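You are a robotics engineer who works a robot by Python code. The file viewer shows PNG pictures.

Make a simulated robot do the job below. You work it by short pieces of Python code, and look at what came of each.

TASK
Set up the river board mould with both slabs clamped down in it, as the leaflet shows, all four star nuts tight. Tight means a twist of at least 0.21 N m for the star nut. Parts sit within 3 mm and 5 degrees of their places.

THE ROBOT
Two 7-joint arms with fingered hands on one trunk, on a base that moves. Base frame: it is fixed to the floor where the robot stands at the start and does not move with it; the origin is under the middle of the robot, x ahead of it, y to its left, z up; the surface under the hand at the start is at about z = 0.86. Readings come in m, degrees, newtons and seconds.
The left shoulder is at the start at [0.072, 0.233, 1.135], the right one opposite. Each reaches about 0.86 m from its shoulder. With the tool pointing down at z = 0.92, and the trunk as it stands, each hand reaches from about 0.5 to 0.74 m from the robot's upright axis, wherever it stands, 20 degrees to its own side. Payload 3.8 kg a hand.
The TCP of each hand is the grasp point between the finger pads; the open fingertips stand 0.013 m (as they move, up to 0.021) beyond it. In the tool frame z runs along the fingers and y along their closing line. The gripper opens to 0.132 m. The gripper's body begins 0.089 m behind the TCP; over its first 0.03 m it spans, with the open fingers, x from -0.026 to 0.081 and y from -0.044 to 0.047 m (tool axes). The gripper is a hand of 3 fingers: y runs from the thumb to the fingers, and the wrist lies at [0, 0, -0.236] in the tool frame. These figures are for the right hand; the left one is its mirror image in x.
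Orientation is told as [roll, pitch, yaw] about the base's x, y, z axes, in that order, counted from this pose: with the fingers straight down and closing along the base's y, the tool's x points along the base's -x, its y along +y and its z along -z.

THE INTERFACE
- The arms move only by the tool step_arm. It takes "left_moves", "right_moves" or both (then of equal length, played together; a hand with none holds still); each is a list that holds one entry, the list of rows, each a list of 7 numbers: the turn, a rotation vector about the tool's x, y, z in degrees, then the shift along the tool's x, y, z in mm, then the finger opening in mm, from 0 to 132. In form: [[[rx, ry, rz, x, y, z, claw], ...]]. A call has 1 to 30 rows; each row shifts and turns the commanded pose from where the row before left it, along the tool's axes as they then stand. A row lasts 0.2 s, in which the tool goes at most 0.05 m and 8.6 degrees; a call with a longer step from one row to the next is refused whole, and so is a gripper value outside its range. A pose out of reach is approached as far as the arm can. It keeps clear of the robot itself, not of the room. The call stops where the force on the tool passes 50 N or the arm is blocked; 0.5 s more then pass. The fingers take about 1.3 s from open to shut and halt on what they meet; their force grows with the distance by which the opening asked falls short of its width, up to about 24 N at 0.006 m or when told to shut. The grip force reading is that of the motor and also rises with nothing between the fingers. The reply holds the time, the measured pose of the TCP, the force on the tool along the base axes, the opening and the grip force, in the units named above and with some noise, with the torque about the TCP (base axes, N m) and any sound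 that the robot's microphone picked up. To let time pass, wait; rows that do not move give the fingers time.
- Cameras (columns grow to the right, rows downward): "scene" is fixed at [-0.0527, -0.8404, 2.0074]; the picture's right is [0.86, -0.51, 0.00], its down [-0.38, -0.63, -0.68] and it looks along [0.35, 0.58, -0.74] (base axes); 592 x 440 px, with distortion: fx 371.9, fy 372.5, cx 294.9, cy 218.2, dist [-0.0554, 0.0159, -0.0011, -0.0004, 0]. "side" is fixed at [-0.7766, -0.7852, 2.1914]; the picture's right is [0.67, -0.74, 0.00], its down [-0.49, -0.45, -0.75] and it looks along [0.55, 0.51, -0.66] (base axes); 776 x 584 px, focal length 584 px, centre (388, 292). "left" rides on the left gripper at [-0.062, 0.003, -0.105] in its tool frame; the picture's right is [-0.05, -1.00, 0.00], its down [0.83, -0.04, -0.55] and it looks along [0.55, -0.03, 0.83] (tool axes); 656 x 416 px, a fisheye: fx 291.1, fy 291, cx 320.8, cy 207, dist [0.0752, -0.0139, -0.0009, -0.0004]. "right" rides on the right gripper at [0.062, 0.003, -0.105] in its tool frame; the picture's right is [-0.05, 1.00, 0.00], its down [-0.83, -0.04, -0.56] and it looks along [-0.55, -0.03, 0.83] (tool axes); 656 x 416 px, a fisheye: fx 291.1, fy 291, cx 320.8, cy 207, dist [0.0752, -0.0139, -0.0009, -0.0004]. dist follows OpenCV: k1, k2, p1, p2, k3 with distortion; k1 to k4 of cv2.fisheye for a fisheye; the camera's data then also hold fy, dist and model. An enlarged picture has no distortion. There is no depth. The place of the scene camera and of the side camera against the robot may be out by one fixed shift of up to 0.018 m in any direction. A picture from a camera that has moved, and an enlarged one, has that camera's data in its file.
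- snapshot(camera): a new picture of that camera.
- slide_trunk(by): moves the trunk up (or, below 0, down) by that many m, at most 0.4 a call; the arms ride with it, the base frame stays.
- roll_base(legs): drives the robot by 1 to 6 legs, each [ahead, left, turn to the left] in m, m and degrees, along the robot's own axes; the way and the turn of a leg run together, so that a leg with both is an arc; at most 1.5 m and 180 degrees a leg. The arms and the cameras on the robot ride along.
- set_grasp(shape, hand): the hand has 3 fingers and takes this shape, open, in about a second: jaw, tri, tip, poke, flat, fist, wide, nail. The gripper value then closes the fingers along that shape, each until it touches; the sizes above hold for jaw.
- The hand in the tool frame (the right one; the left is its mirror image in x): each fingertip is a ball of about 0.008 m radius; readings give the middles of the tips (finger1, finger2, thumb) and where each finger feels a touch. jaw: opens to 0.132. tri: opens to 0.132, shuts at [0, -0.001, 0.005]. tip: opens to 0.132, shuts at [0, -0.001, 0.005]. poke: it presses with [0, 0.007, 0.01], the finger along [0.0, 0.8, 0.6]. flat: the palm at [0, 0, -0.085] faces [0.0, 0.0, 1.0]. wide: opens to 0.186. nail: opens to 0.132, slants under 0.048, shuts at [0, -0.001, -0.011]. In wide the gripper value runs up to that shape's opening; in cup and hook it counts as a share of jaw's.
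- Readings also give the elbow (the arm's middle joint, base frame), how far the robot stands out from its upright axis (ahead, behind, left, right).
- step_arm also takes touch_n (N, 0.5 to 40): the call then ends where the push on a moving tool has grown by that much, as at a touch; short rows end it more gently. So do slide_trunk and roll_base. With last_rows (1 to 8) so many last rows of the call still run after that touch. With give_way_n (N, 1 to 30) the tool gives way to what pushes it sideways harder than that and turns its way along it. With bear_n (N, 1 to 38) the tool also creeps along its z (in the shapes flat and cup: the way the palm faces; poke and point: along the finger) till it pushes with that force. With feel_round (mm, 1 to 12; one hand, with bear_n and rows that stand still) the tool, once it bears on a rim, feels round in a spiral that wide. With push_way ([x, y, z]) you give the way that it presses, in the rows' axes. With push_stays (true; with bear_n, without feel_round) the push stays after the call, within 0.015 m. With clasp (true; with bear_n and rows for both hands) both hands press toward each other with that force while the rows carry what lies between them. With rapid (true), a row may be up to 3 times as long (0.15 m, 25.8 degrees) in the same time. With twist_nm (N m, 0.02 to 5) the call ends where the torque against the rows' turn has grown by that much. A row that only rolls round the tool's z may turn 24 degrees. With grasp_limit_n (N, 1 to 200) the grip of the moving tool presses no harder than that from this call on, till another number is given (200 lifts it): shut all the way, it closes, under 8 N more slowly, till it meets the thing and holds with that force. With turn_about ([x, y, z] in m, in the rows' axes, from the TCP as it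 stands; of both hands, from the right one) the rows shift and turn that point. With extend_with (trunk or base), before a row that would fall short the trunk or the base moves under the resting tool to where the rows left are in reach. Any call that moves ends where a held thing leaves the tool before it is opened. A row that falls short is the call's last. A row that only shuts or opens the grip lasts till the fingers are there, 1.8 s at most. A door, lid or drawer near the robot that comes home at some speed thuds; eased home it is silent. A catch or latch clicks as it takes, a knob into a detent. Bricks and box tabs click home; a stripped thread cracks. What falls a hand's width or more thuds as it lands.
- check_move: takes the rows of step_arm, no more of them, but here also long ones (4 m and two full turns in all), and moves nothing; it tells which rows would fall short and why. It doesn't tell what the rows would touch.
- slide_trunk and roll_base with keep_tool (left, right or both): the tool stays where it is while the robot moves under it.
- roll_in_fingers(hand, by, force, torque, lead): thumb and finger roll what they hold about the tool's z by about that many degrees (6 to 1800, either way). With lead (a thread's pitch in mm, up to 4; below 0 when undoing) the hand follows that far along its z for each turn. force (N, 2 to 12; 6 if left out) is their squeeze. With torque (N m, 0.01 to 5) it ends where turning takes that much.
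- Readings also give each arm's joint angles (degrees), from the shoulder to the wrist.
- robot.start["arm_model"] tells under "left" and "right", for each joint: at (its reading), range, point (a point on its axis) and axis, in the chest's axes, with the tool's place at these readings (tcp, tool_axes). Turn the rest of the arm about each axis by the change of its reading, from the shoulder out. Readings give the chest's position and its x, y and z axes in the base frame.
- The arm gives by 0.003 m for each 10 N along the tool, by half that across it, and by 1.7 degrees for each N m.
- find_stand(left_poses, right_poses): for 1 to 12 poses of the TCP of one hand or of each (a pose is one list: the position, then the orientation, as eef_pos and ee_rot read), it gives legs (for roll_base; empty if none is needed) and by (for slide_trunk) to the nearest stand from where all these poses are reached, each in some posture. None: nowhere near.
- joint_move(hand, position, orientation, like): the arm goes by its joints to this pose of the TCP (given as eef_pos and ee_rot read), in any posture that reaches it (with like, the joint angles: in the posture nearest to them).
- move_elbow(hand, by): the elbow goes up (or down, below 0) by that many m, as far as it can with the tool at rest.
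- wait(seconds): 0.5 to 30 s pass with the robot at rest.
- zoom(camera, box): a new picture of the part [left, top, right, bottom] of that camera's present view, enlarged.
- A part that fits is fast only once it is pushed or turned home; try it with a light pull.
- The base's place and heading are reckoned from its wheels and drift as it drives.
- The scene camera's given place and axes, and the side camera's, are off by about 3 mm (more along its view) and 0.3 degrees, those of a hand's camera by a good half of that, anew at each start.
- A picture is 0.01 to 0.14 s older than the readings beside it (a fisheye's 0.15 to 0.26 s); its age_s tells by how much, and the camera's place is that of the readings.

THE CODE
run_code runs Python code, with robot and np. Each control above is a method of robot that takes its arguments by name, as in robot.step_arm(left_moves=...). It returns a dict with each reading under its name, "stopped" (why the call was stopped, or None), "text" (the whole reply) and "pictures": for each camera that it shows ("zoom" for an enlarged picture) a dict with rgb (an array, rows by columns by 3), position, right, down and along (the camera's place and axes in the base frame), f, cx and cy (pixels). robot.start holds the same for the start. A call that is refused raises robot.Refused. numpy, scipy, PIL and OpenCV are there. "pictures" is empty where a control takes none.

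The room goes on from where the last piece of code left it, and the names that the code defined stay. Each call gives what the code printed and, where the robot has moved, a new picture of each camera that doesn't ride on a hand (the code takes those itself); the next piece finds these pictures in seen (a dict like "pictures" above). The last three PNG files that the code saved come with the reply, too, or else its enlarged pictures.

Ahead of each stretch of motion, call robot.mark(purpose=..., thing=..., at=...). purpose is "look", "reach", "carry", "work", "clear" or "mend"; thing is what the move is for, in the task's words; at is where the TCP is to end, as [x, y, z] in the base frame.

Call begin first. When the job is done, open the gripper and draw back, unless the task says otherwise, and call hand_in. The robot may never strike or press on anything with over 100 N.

Request:
begin()

```text
The code runs in /workdir/runs/start0.
clock: 0.0
left_eef_pos: [0.4337, -0.0737, 1.0706]
left_ee_rot: [0.0, 0.0, 0.1]
left_force: [0.0, -0.4, 0.4]
left_moment: [-0.01, 0.02, 0.01]
left_grip_width: 0.1316
left_finger_force: 0.0
left_shape: jaw
left_fingertips: [[-0.0115, 0.0739, 0.0054], [0.0118, 0.0739, 0.005], [-0.0003, -0.0751, 0.0044]]
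left_joint angles: [135.4, 31.9, -77.7, 82.9, -64.9, 94.3, -8.2]
left_elbow: [0.3617, 0.2149, 1.2745]
right_eef_pos: [0.2827, -0.3379, 1.1221]
right_ee_rot: [-0.1, 0.0, 0.0]
right_force: [0.4, -0.5, -0.1]
right_moment: [0.01, 0.03, -0.01]
right_grip_width: 0.1318
right_finger_force: 0.0
right_shape: jaw
right_fingertips: [[0.0121, 0.0736, 0.0043], [-0.0125, 0.0745, 0.0046], [0.0002, -0.0743, 0.0037]]
right_joint angles: [41.3, 106.7, 26.5, 123.4, -48.7, 115.0, 146.1]
right_elbow: [0.118, -0.5404, 1.2168]
trunk travel left (down, up): [-0.414, 0.067]
robot x, y, heading: [-0.0006, 0.0, -0.1]
stands out: [0.521, 0.28, 0.302, 0.613]
chest position: [0.0279, -0.0005, 1.1172]
chest axes: [[0.9286, 0.0, -0.3712], [0.0, 1.0, 0.0], [0.3712, 0.0, 0.9286]]
at 0 s; pictures: scene, side
```

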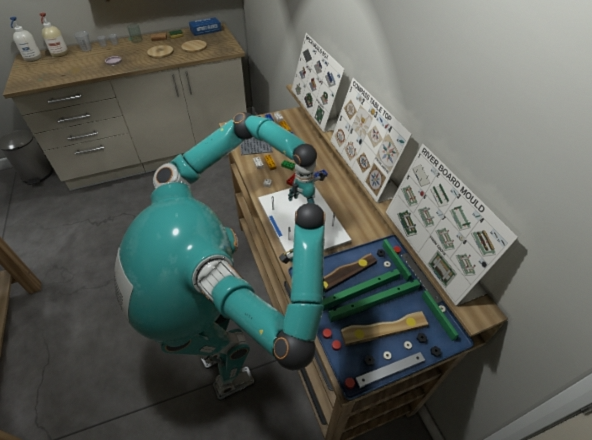

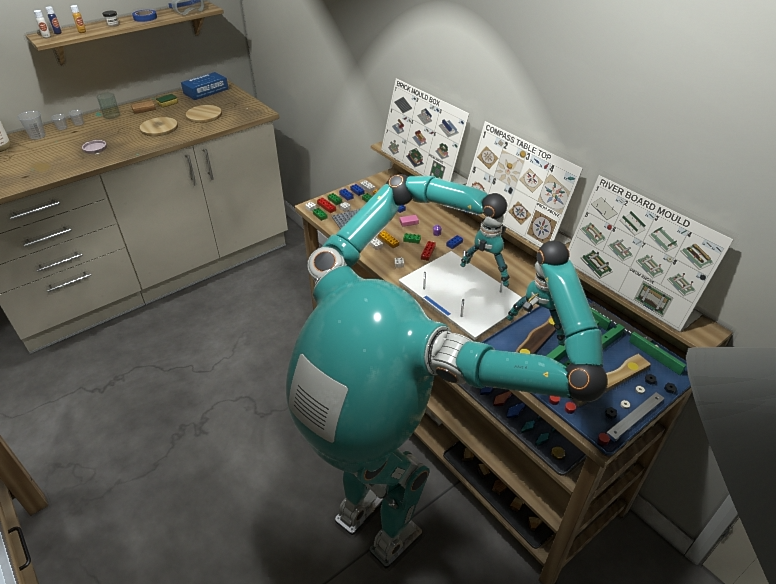

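```python
from PIL import Image
import cv2
def save(p,name):
    Image.fromarray(p['rgb'] if isinstance(p,dict) else p).save(name)
print(robot.start.keys())
print(robot.start['arm_model'])
z=robot.zoom(camera='side',box=[570,165,740,335]); print(z['text']); save(z['pictures']['zoom'],'a.png')
z=robot.zoom(camera='scene',box=[380,135,525,310]); save(z['pictures']['zoom'],'b.png')
z=robot.zoom(camera='scene',box=[300,225,490,405]); save(z['pictures']['zoom'],'c.png')
print({k:(v if k!='rgb' else v.shape) for k,v in z['pictures']['zoom'].items()})
```

```text
dict_keys(['stopped', 'text', 'clock', 'left_eef_pos', 'left_ee_rot', 'left_force', 'left_moment', 'left_grip_width', 'left_finger_force', 'left_shape', 'left_fingertips', 'left_joint angles', 'left_elbow', 'right_eef_pos', 'right_ee_rot', 'right_force', 'right_moment', 'right_grip_width', 'right_finger_force', 'right_shape', 'right_fingertips', 'right_joint angles', 'right_elbow', 'trunk travel left (down, up)', 'robot x, y, heading', 'stands out', 'chest position', 'chest axes', 'pictures', 'arm_model'])
{'left': {'at': [135.45, 31.92, -77.66, 82.9, -64.91, 94.29, -8.21], 'range': [[-66.0, 170.0], [-23.0, 147.0], [-147.0, 147.0], [2.0, 144.0], [-164.0, 164.0], [-115.0, 115.0], [-172.0, 172.0]], 'point': [[0.02, 0.1739, 0.0], [0.0343, 0.2326, 0.0334], [0.0999, 0.2364, 0.1043], [0.2537, 0.2157, 0.2708], [0.2836, 0.1265, 0.304], [0.305, -0.0731, 0.329], [0.3255, -0.0732, 0.278]], 'axis': [[0.0, -0.9553, -0.2955], [-0.7126, -0.2073, 0.6703], [-0.6785, -0.0393, -0.7335], [0.7342, -0.0064, -0.6789], [-0.1057, 0.9867, -0.1236], [0.9187, 0.1445, 0.3677], [-0.3716, 0.0006, 0.9284]], 'slides': [False, False, False, False, False, False, False], 'tcp': [0.3929, -0.0733, 0.1096], 'tool_axes': [[-0.9284, -0.0017, -0.3716], [-0.0014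, 1.0, -0.0012], [0.3716, -0.0006, -0.9284]]}, 'right': {'at': [41.33, 106.71, 26.53, 123.37, -48.68, 115.05, 146.13], 'range': [[-66.0, 170.0], [-23.0, 147.0], [-147.0, 147.0], [2.0, 144.0], [-164.0, 164.0], [-115.0, 115.0], [-172.0, 172.0]], 'point': [[0.02, -0.1739, 0.0], [0.0335, -0.2414, 0.0049], [0.034, -0.334, 0.0328], [0.0464, -0.542, 0.1244], [0.0824, -0.4896, 0.2013], [0.1454, -0.3375, 0.3188], [0.1659, -0.3375, 0.2677]], 'axis': [[0.0, -0.9553, 0.2955], [-0.7509, -0.1952, -0.631], [0.0056, -0.9572, 0.2895], [-0.9263, 0.1041, 0.3622], [0.3116, 0.7521, 0.5807], [-0.7707, 0.5576, -0.3085], [0.3716, 0.0, -0.9284]], 'slides': [False, False, False, False, False, False, False], 'tcp': [0.2333, -0.3374, 0.0994], 'tool_axes': [[-0.9284, 0.0003, -0.3716], [0.0003, 1.0, 0.0001], [0.3716, 0.0, -0.9284]]}}
3.44 times; it has an f, cx and cy of its own
{'position': array([-0.0527, -0.8404,  2.0074]), 'right': array([ 0.8582, -0.5133,  0.    ]), 'down': array([-0.3779, -0.6319, -0.6766]), 'along': array([ 0.3473,  0.5807, -0.7363]), 'f': 891.5, 'cx': 49.2, 'cy': -16.3, 'age_s': 0.103, 'rgb': (444, 592, 3)}
at 0 s; pictures: a.png, b.png, c.png
```

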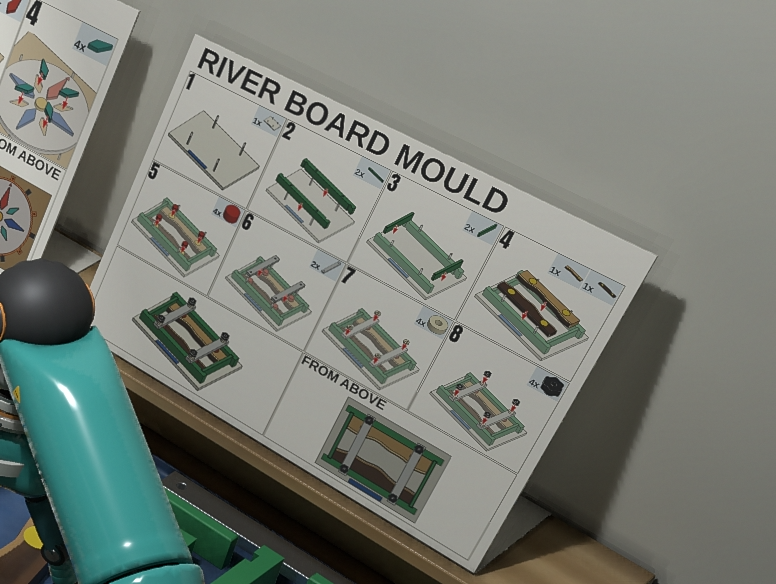

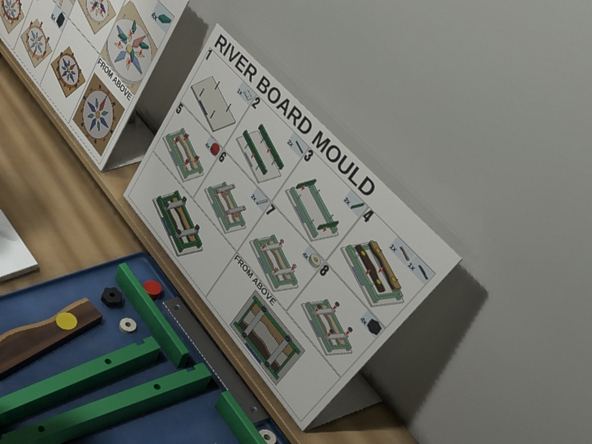

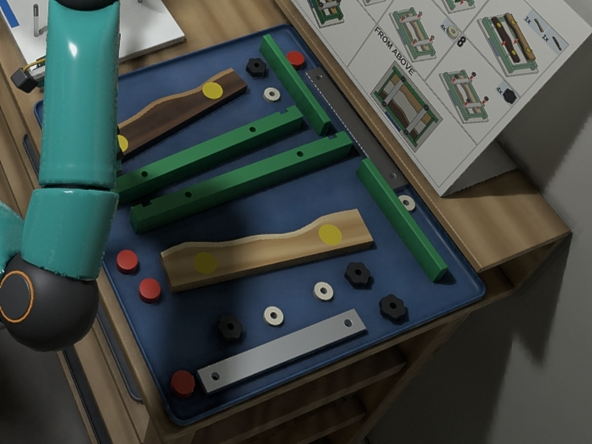

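```python
def zm(cam,box,name=None):
    z=robot.zoom(camera=cam,box=list(box))['pictures']['zoom']
    if name: save(z,name)
    return z
zm('side',[578,180,678,255],'a.png')
zm('side',[635,200,735,275],'b.png')
zm('side',[570,235,690,325],'c.png')
```

```text
at 0 s; pictures: a.png, b.png, c.png
```

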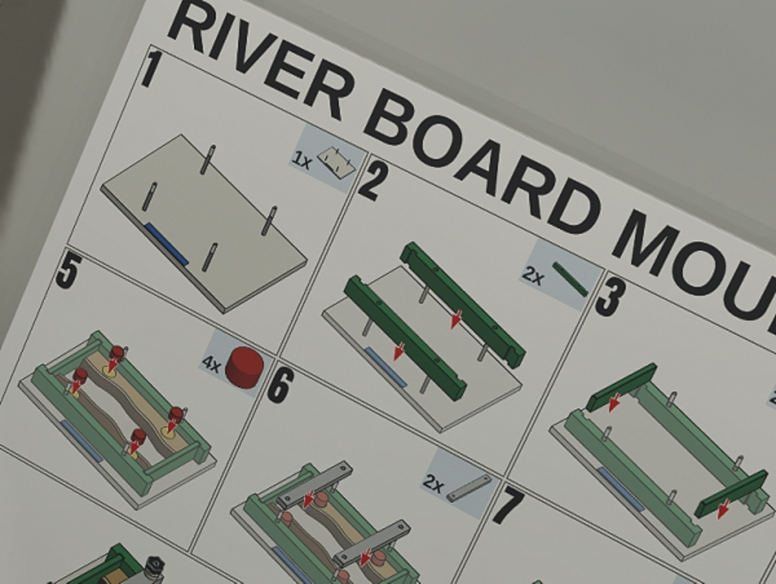

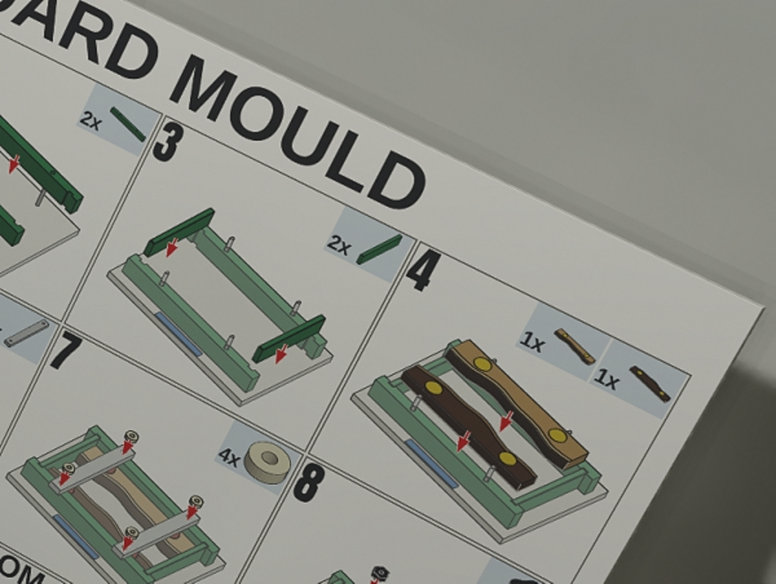

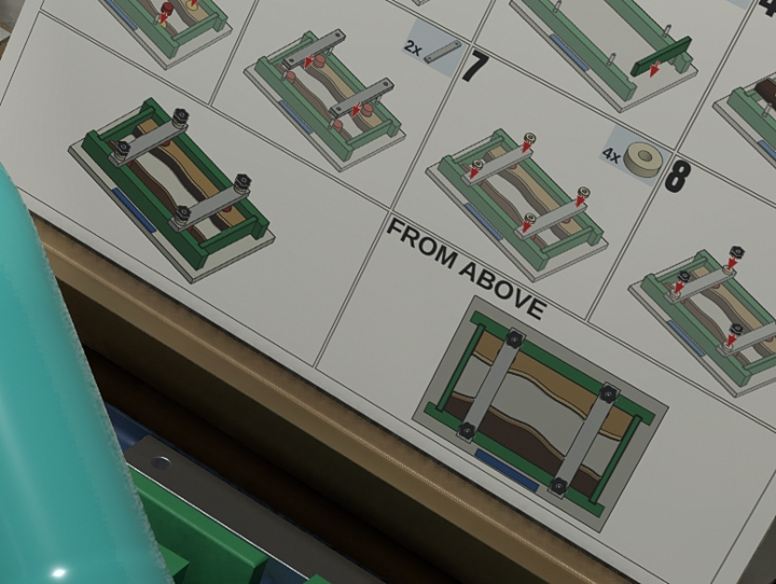

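```python
for c in ['left','right']:
    s=robot.snapshot(camera=c); p=s['pictures'][c]; save(p,c+'.png'); print({k:(v if k!='rgb' else v.shape) for k,v in p.items()})
zm('side',[390,240,540,350],'c.png')
```

```text
{'position': array([ 0.4949, -0.0692,  1.1768]), 'right': array([ 5.380e-02, -9.986e-01,  8.000e-04]), 'down': array([-0.8304, -0.0443,  0.5553]), 'along': array([-0.5545, -0.0305, -0.8316]), 'f': 291.1, 'cx': 320.8, 'cy': 207.0, 'fy': 291.0, 'dist': array([ 0.0752, -0.0139, -0.0009, -0.0004]), 'model': 'fisheye', 'age_s': 0.204, 'rgb': (416, 656, 3)}
{'position': array([ 0.2203, -0.3337,  1.2266]), 'right': array([0.0529, 0.9986, 0.001 ]), 'down': array([ 0.8311, -0.0446,  0.5543]), 'along': array([ 0.5535, -0.0285, -0.8324]), 'f': 291.1, 'cx': 320.8, 'cy': 207.0, 'fy': 291.0, 'dist': array([ 0.0752, -0.0139, -0.0009, -0.0004]), 'model': 'fisheye', 'age_s': 0.183, 'rgb': (416, 656, 3)}
at 0 s; pictures: left.png, right.png, c.png
```

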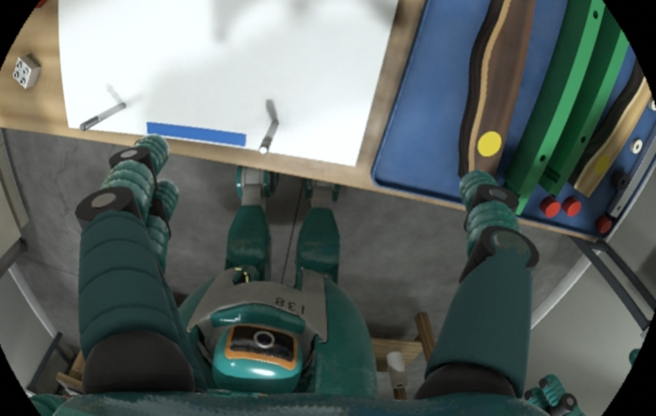

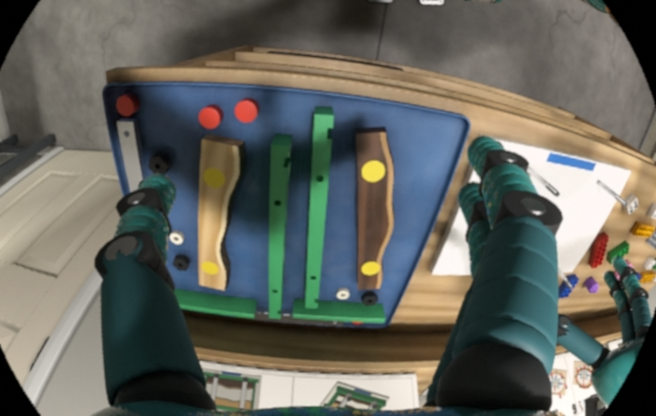

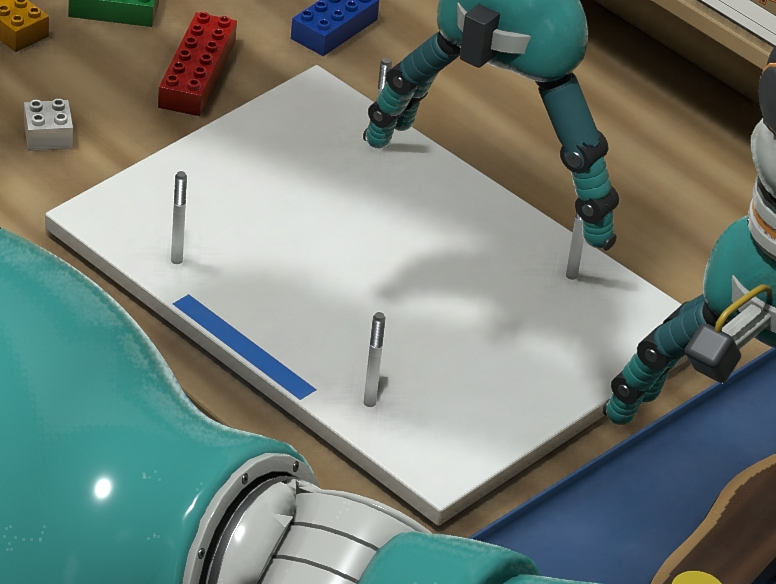

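```python
def proj(p,P):
    P=np.atleast_2d(np.array(P,float))-p['position']
    x=P@p['right'];y=P@p['down'];z=P@p['along']
    fx=p['f'];fy=p.get('fy',fx)
    m=p.get('model',None)
    if m=='fisheye':
        r=np.hypot(x,y);th=np.arctan2(r,z);k=p['dist']
        td=th*(1+k[0]*th**2+k[1]*th**4+k[2]*th**6+k[3]*th**8)
        s=td/np.maximum(r,1e-12);u=x*s;v=y*s
    else:
        u=x/z;v=y/z
        if 'dist' in p and p['dist'] is not None:
            k1,k2,p1,p2,k3=p['dist'];r2=u*u+v*v;c=1+k1*r2+k2*r2**2+k3*r2**3
            u,v=u*c+2*p1*u*v+p2*(r2+2*u*u),v*c+p1*(r2+2*v*v)+2*p2*u*v
    return np.stack([fx*u+p['cx'],fy*v+p['cy']],-1)
def ray(p,uv):
    fx=p['f'];fy=p.get('fy',fx)
    u=(uv[0]-p['cx'])/fx;v=(uv[1]-p['cy'])/fy
    if p.get('model',None)=='fisheye':
        td=np.hypot(u,v);k=p['dist'];th=td
        for i in range(20): th=td/(1+k[0]*th**2+k[1]*th**4+k[2]*th**6+k[3]*th**8)
        d=np.array([u/td*np.sin(th),v/td*np.sin(th),np.cos(th)])
    else:
        if 'dist' in p and p['dist'] is not None:
            u,v=cv2.undistortPoints(np.array([[[u,v]]],float),np.eye(3),np.array(p['dist'],float))[0,0]
        d=np.array([u,v,1.])
    d=d[0]*p['right']+d[1]*p['down']+d[2]*p['along']
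    return d/np.linalg.norm(d)
def onz(p,uv,z):
    d=ray(p,uv);return p['position']+d*(z-p['position'][2])/d[2]
def tri(obs):
    A=np.zeros((3,3));b=np.zeros(3)
    for p,uv in obs:
        d=ray(p,uv);M=np.eye(3)-np.outer(d,d);A+=M;b+=M@p['position']
    X=np.linalg.solve(A,b)
    return X,[np.round(proj(p,X)[0]-uv,1) for p,uv in obs]
np.set_printoptions(precision=4,suppress=True,linewidth=160)
zl=zm('side',[570,165,740,335])
side0=robot.start['pictures']['side'];scene0=robot.start['pictures']['scene']
print({k:(v if k!='rgb' else v.shape) for k,v in zl.items()})
# leaflet homography
tl,tr,br=(196,35),(657,256),(474,572)
# panel grid points in zl
src=np.float32([[188,71],[616,280],[516,471],[119,245]])
zs=[]
for box in ([575,175,675,250],[640,195,740,270],[570,235,670,310],[620,255,720,330],[600,210,700,285]):
    zs.append(zm('side',box))
src=np.float32([[196,35],[657,256],[474,572],[65,320]])
def leaf(z,H,size):
    W,Hh=size
    g=np.stack(np.meshgrid(np.arange(W),np.arange(Hh)),-1).reshape(-1,1,2).astype(np.float32)
    q=cv2.perspectiveTransform(g,np.linalg.inv(H)).reshape(-1,2)
    u=(q[:,0]-zl['cx'])/zl['f']*z['f']+z['cx'];v=(q[:,1]-zl['cy'])/zl['f']*z['f']+z['cy']
    im=cv2.remap(z['rgb'],u.reshape(Hh,W).astype(np.float32),v.reshape(Hh,W).astype(np.float32),cv2.INTER_CUBIC)
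    return im
H=cv2.getPerspectiveTransform(src,np.float32([[0,0],[1800,0],[1800,1300],[0,1300]]))
ims=[leaf(z,H,(1800,1300)) for z in zs]
acc=np.zeros((1300,1800,3));w=np.zeros((1300,1800,1))
for im in ims:
    m=cv2.erode((im.sum(2)>0).astype(np.uint8),np.ones((9,9)))[...,None];acc+=im*m;w+=m
L=np.clip(acc/np.maximum(w,1)*1.4,0,255).astype(np.uint8)
save(L[:900,:900],'a.png');save(L[:900,900:],'b.png');save(L[750:,:],'c.png')
```

```text
{'position': array([-0.7766, -0.7852,  2.1914]), 'right': array([ 0.6732, -0.7395,  0.    ]), 'down': array([-0.4888, -0.445 , -0.7503]), 'along': array([ 0.5549,  0.5051, -0.661 ]), 'f': 2006.1, 'cx': -529.2, 'cy': 436.3, 'age_s': 0.088, 'rgb': (584, 776, 3)}
at 0 s; pictures: a.png, b.png, c.png
```

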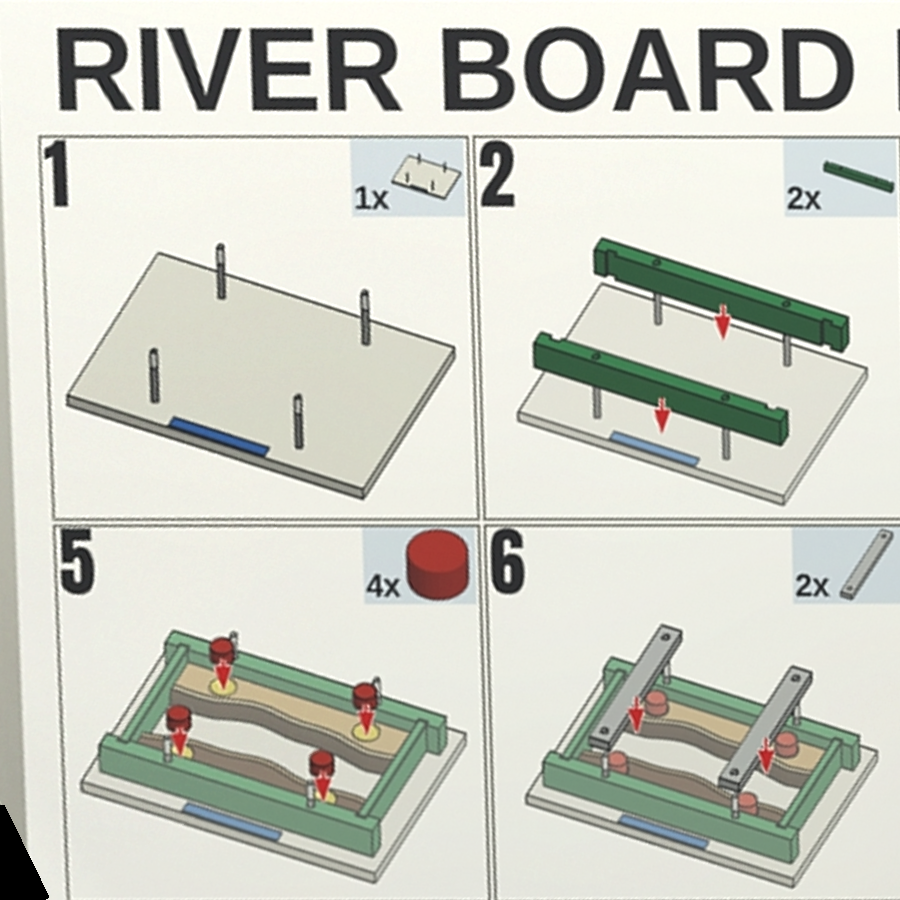

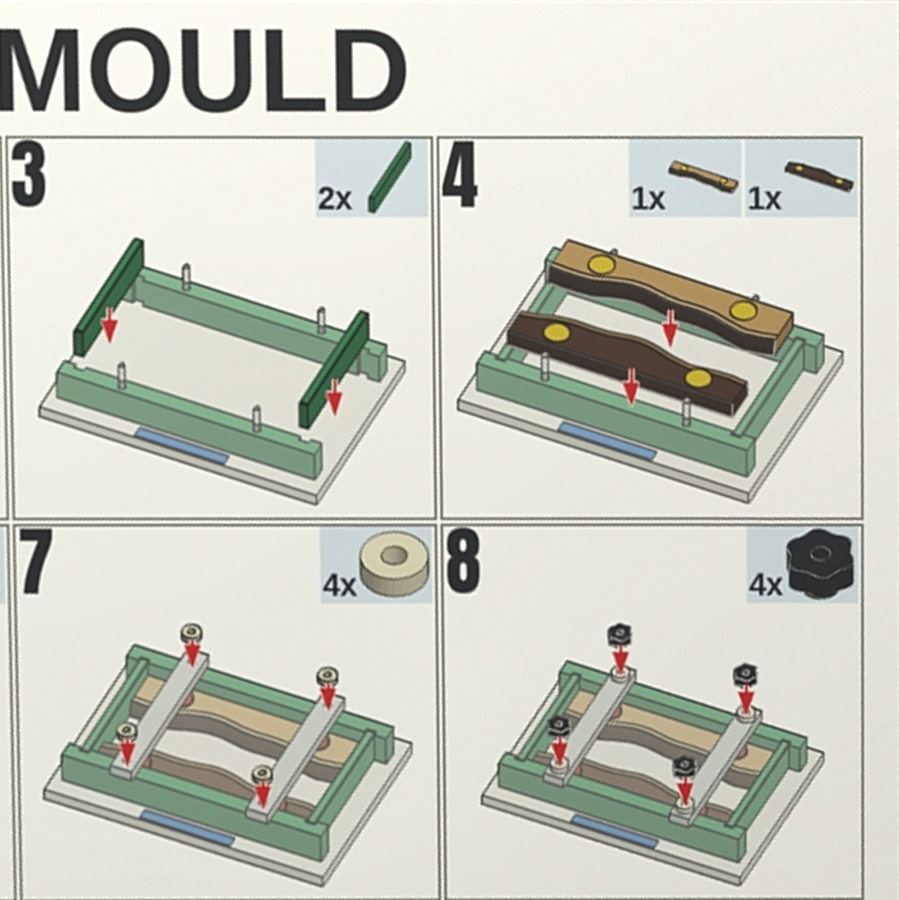

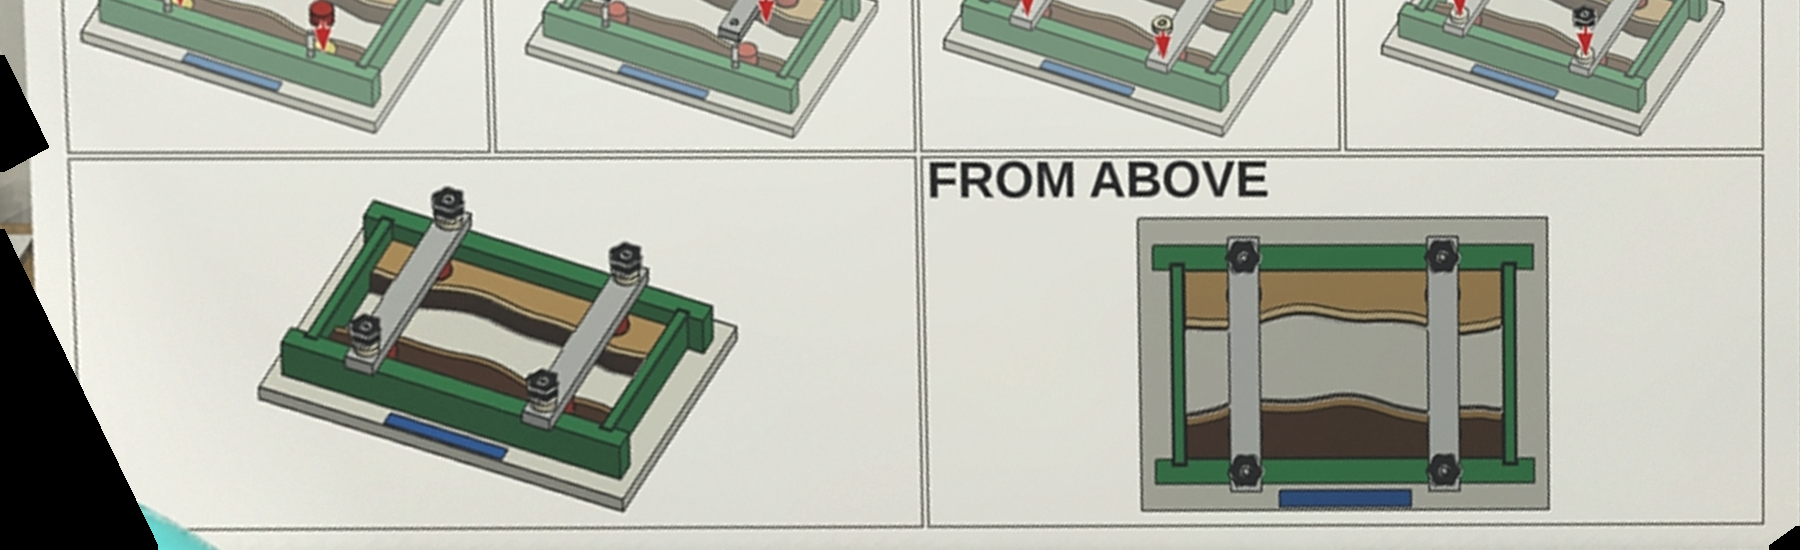

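```python
save(cv2.resize(L[940:1290,1100:1600],None,fx=2.5,fy=2.5,interpolation=cv2.INTER_CUBIC),'a.png')
R1=zm('right',[90,70,290,330],'b.png')
R2=zm('right',[240,90,440,340],'c.png')
for z in (R1,R2): print({k:(v if k!='rgb' else v.shape) for k,v in z.items()})
```

```text
{'position': array([ 0.2203, -0.3337,  1.2266]), 'right': array([0.0529, 0.9986, 0.001 ]), 'down': array([ 0.8311, -0.0446,  0.5543]), 'along': array([ 0.5535, -0.0285, -0.8324]), 'f': 565.4, 'cx': 651.2, 'cy': 348.2, 'age_s': 0.183, 'rgb': (656, 656, 3)}
{'position': array([ 0.2203, -0.3337,  1.2266]), 'right': array([0.0529, 0.9986, 0.001 ]), 'down': array([ 0.8311, -0.0446,  0.5543]), 'along': array([ 0.5535, -0.0285, -0.8324]), 'f': 691.6, 'cx': 274.2, 'cy': 304.5, 'age_s': 0.183, 'rgb': (656, 656, 3)}
at 0 s; pictures: a.png, b.png, c.png
```

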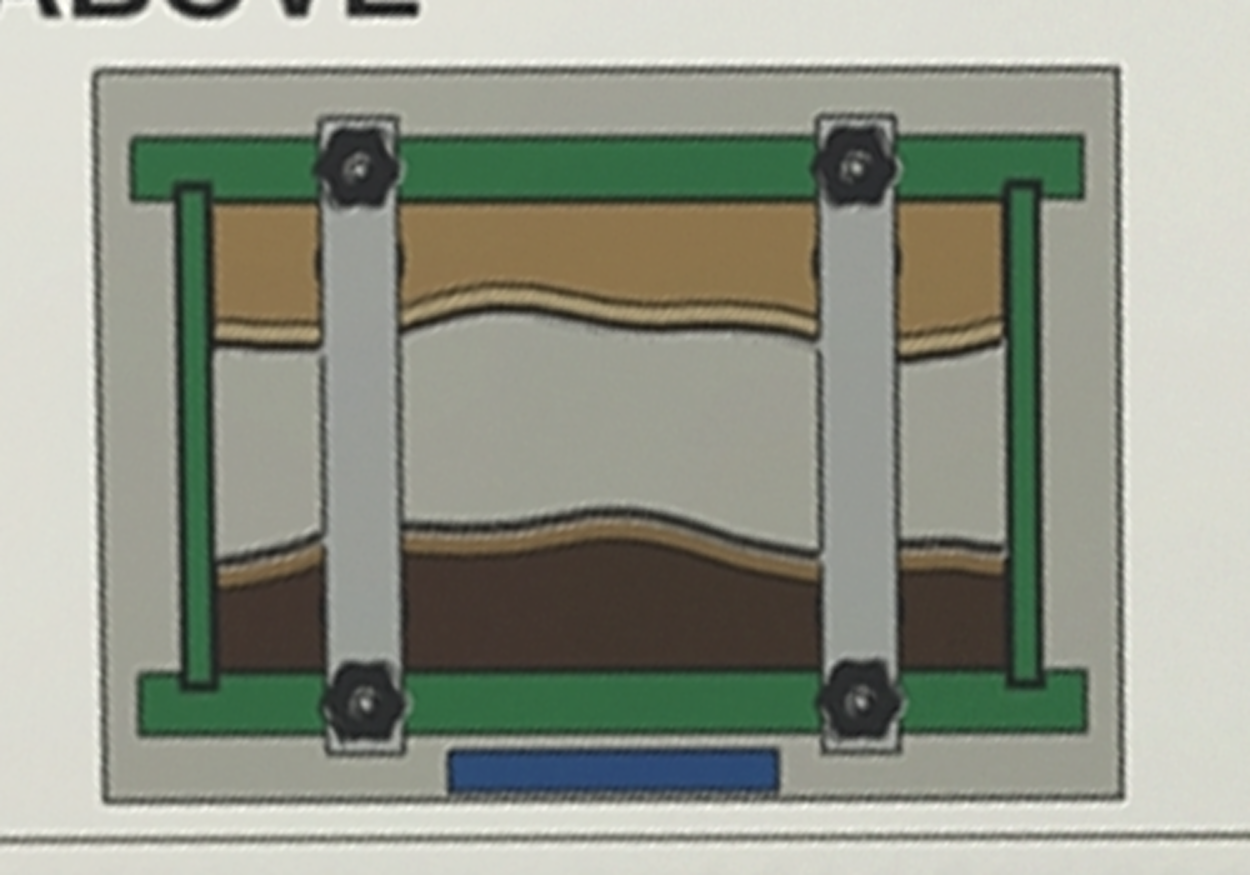

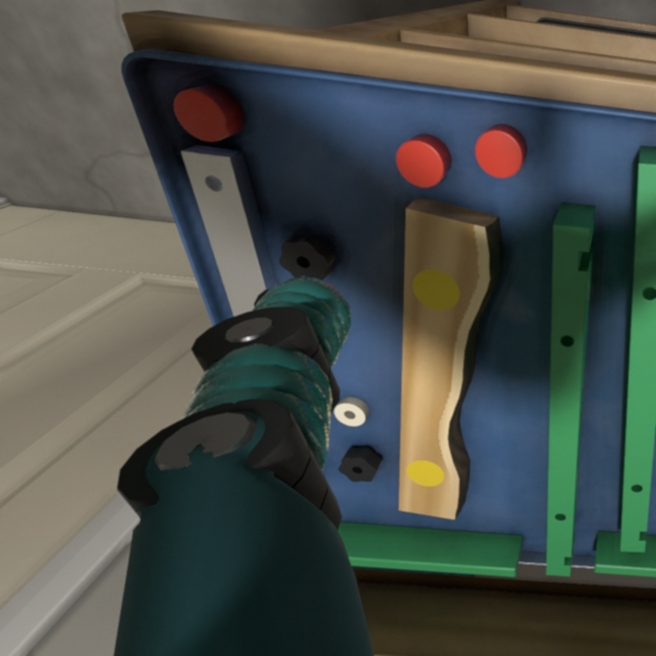

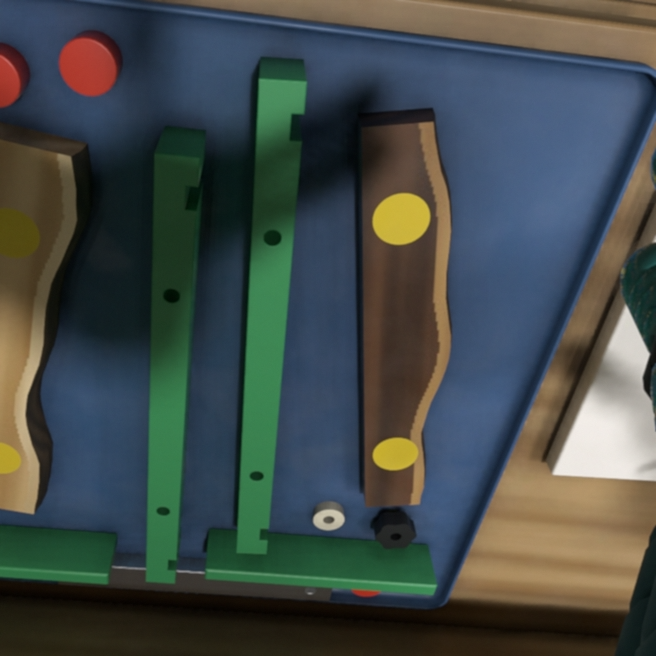

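```python
S1=zm('side',[530,335,690,455],'a.png')
S2=zm('side',[480,275,640,395],'b.png')
SB=zm('side',[390,240,540,350])
C1=zm('scene',[315,228,435,318]);save(cv2.resize(C1['rgb'],None,fx=2,fy=2,interpolation=cv2.INTER_CUBIC),'c.png')
```

```text
at 0 s; pictures: a.png, b.png, c.png
```

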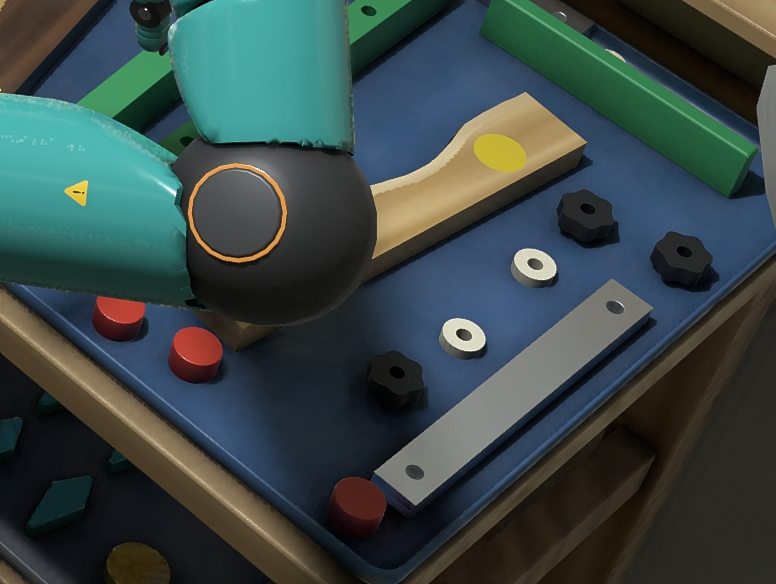

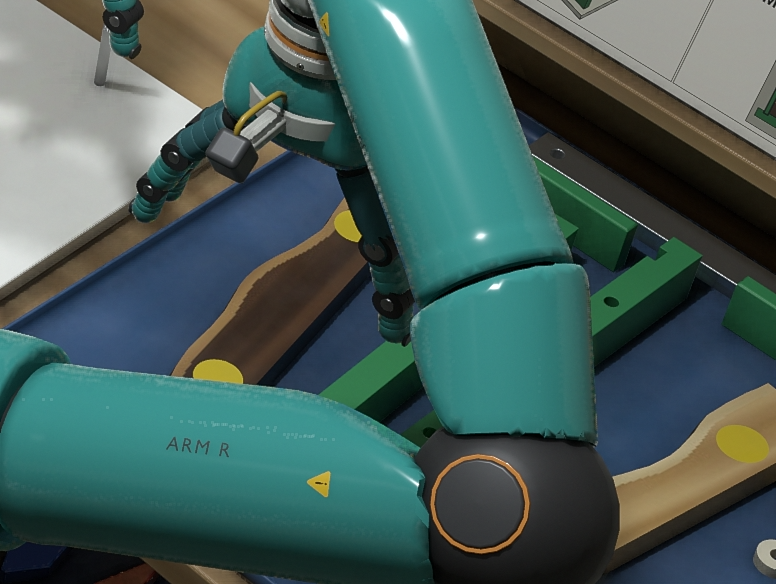

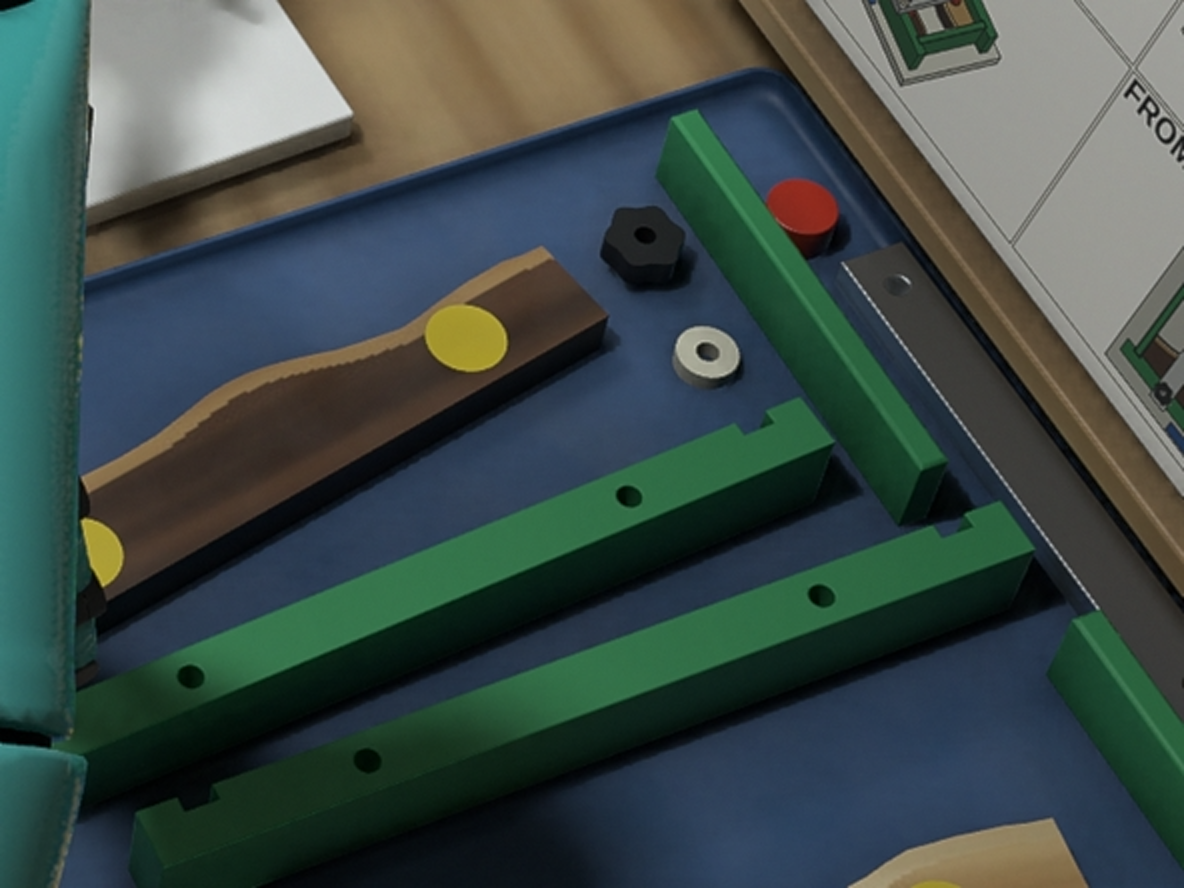

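```python
def up(z,k=2):
    q=dict(z);q['rgb']=cv2.resize(z['rgb'],None,fx=k,fy=k,interpolation=cv2.INTER_CUBIC)
    q['f']=z['f']*k;q['cx']=(z['cx']+.5)*k-.5;q['cy']=(z['cy']+.5)*k-.5
    if 'fy' in z:q['fy']=z['fy']*k
    return q
C1u=up(C1)
C2=up(zm('scene',[315,300,435,400]));save(C2,'a.png')
C3=up(zm('scene',[380,270,480,370]));save(C3,'b.png')
C4=up(zm('scene',[250,175,360,260]));save(C4,'c.png')
```

```text
at 0 s; pictures: a.png, b.png, c.png
```

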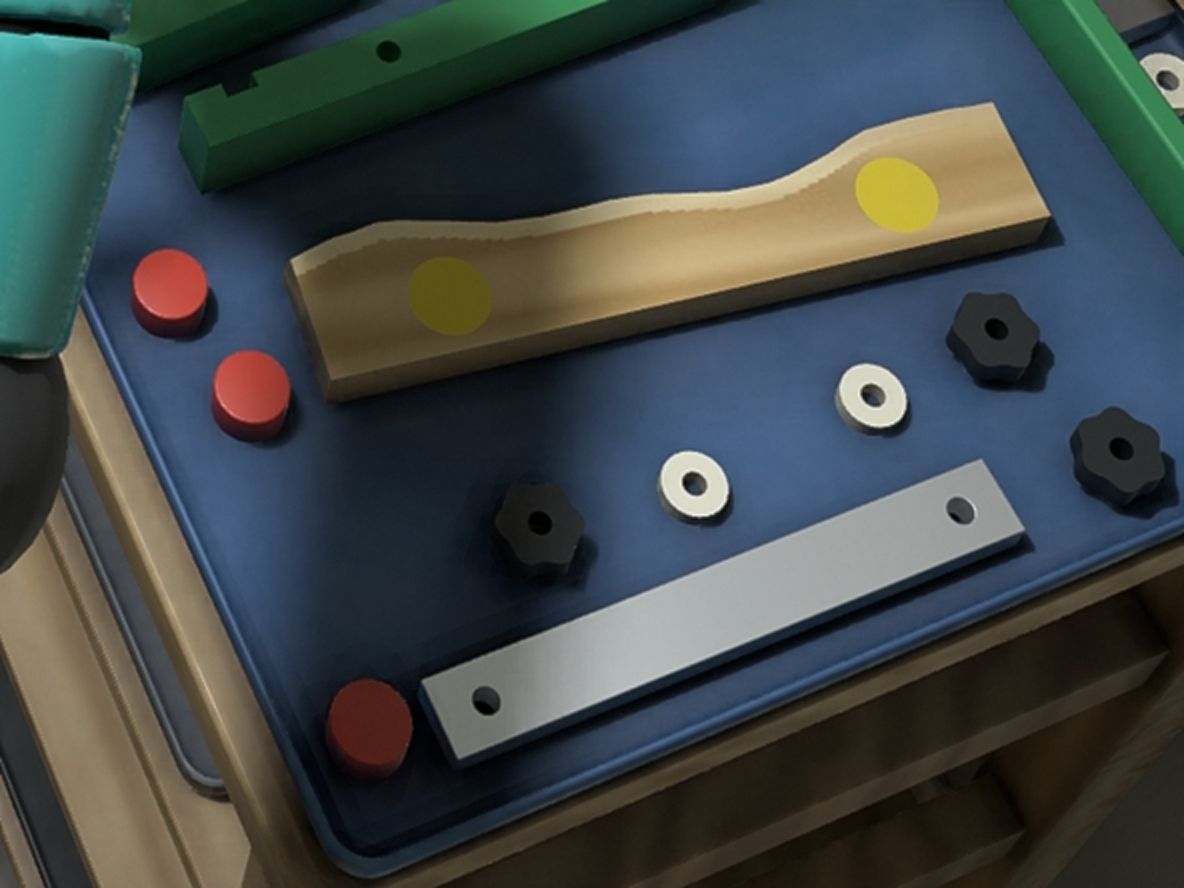

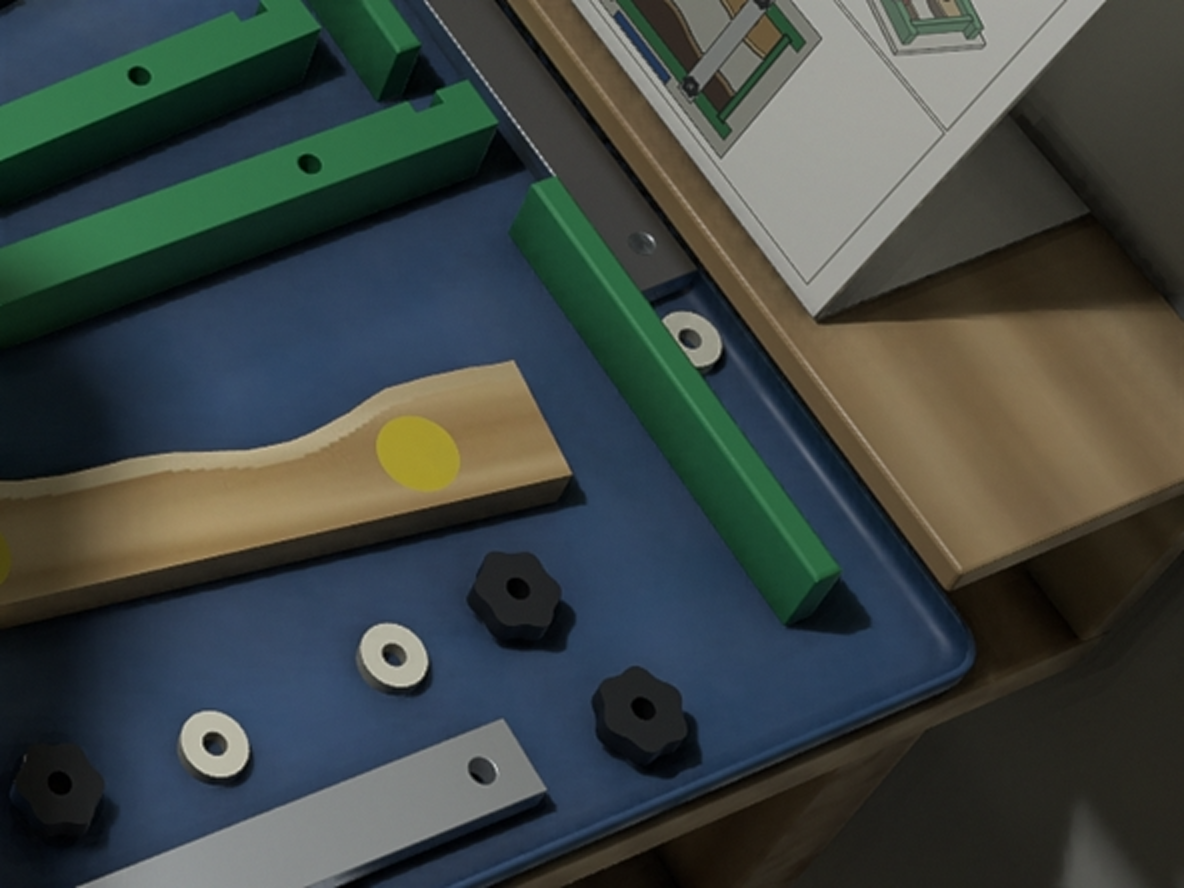

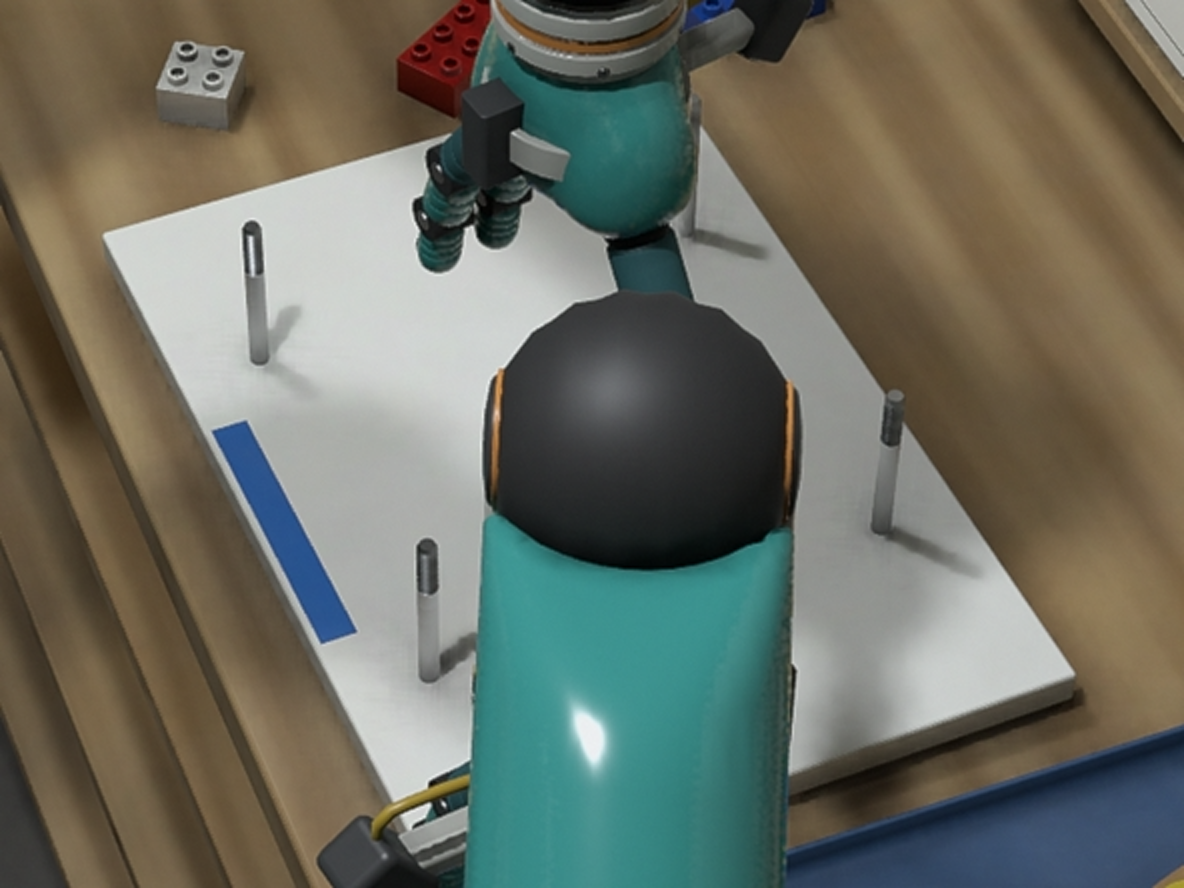

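```python
L1=up(zm('left',[50,10,370,190]));save(L1,'a.png')
L2=up(zm('left',[440,0,620,230]),1.5);save(L2,'b.png')
R3=up(zm('right',[500,120,656,300]),1.5);save(R3,'c.png')
```

```text
at 0 s; pictures: a.png, b.png, c.png
```

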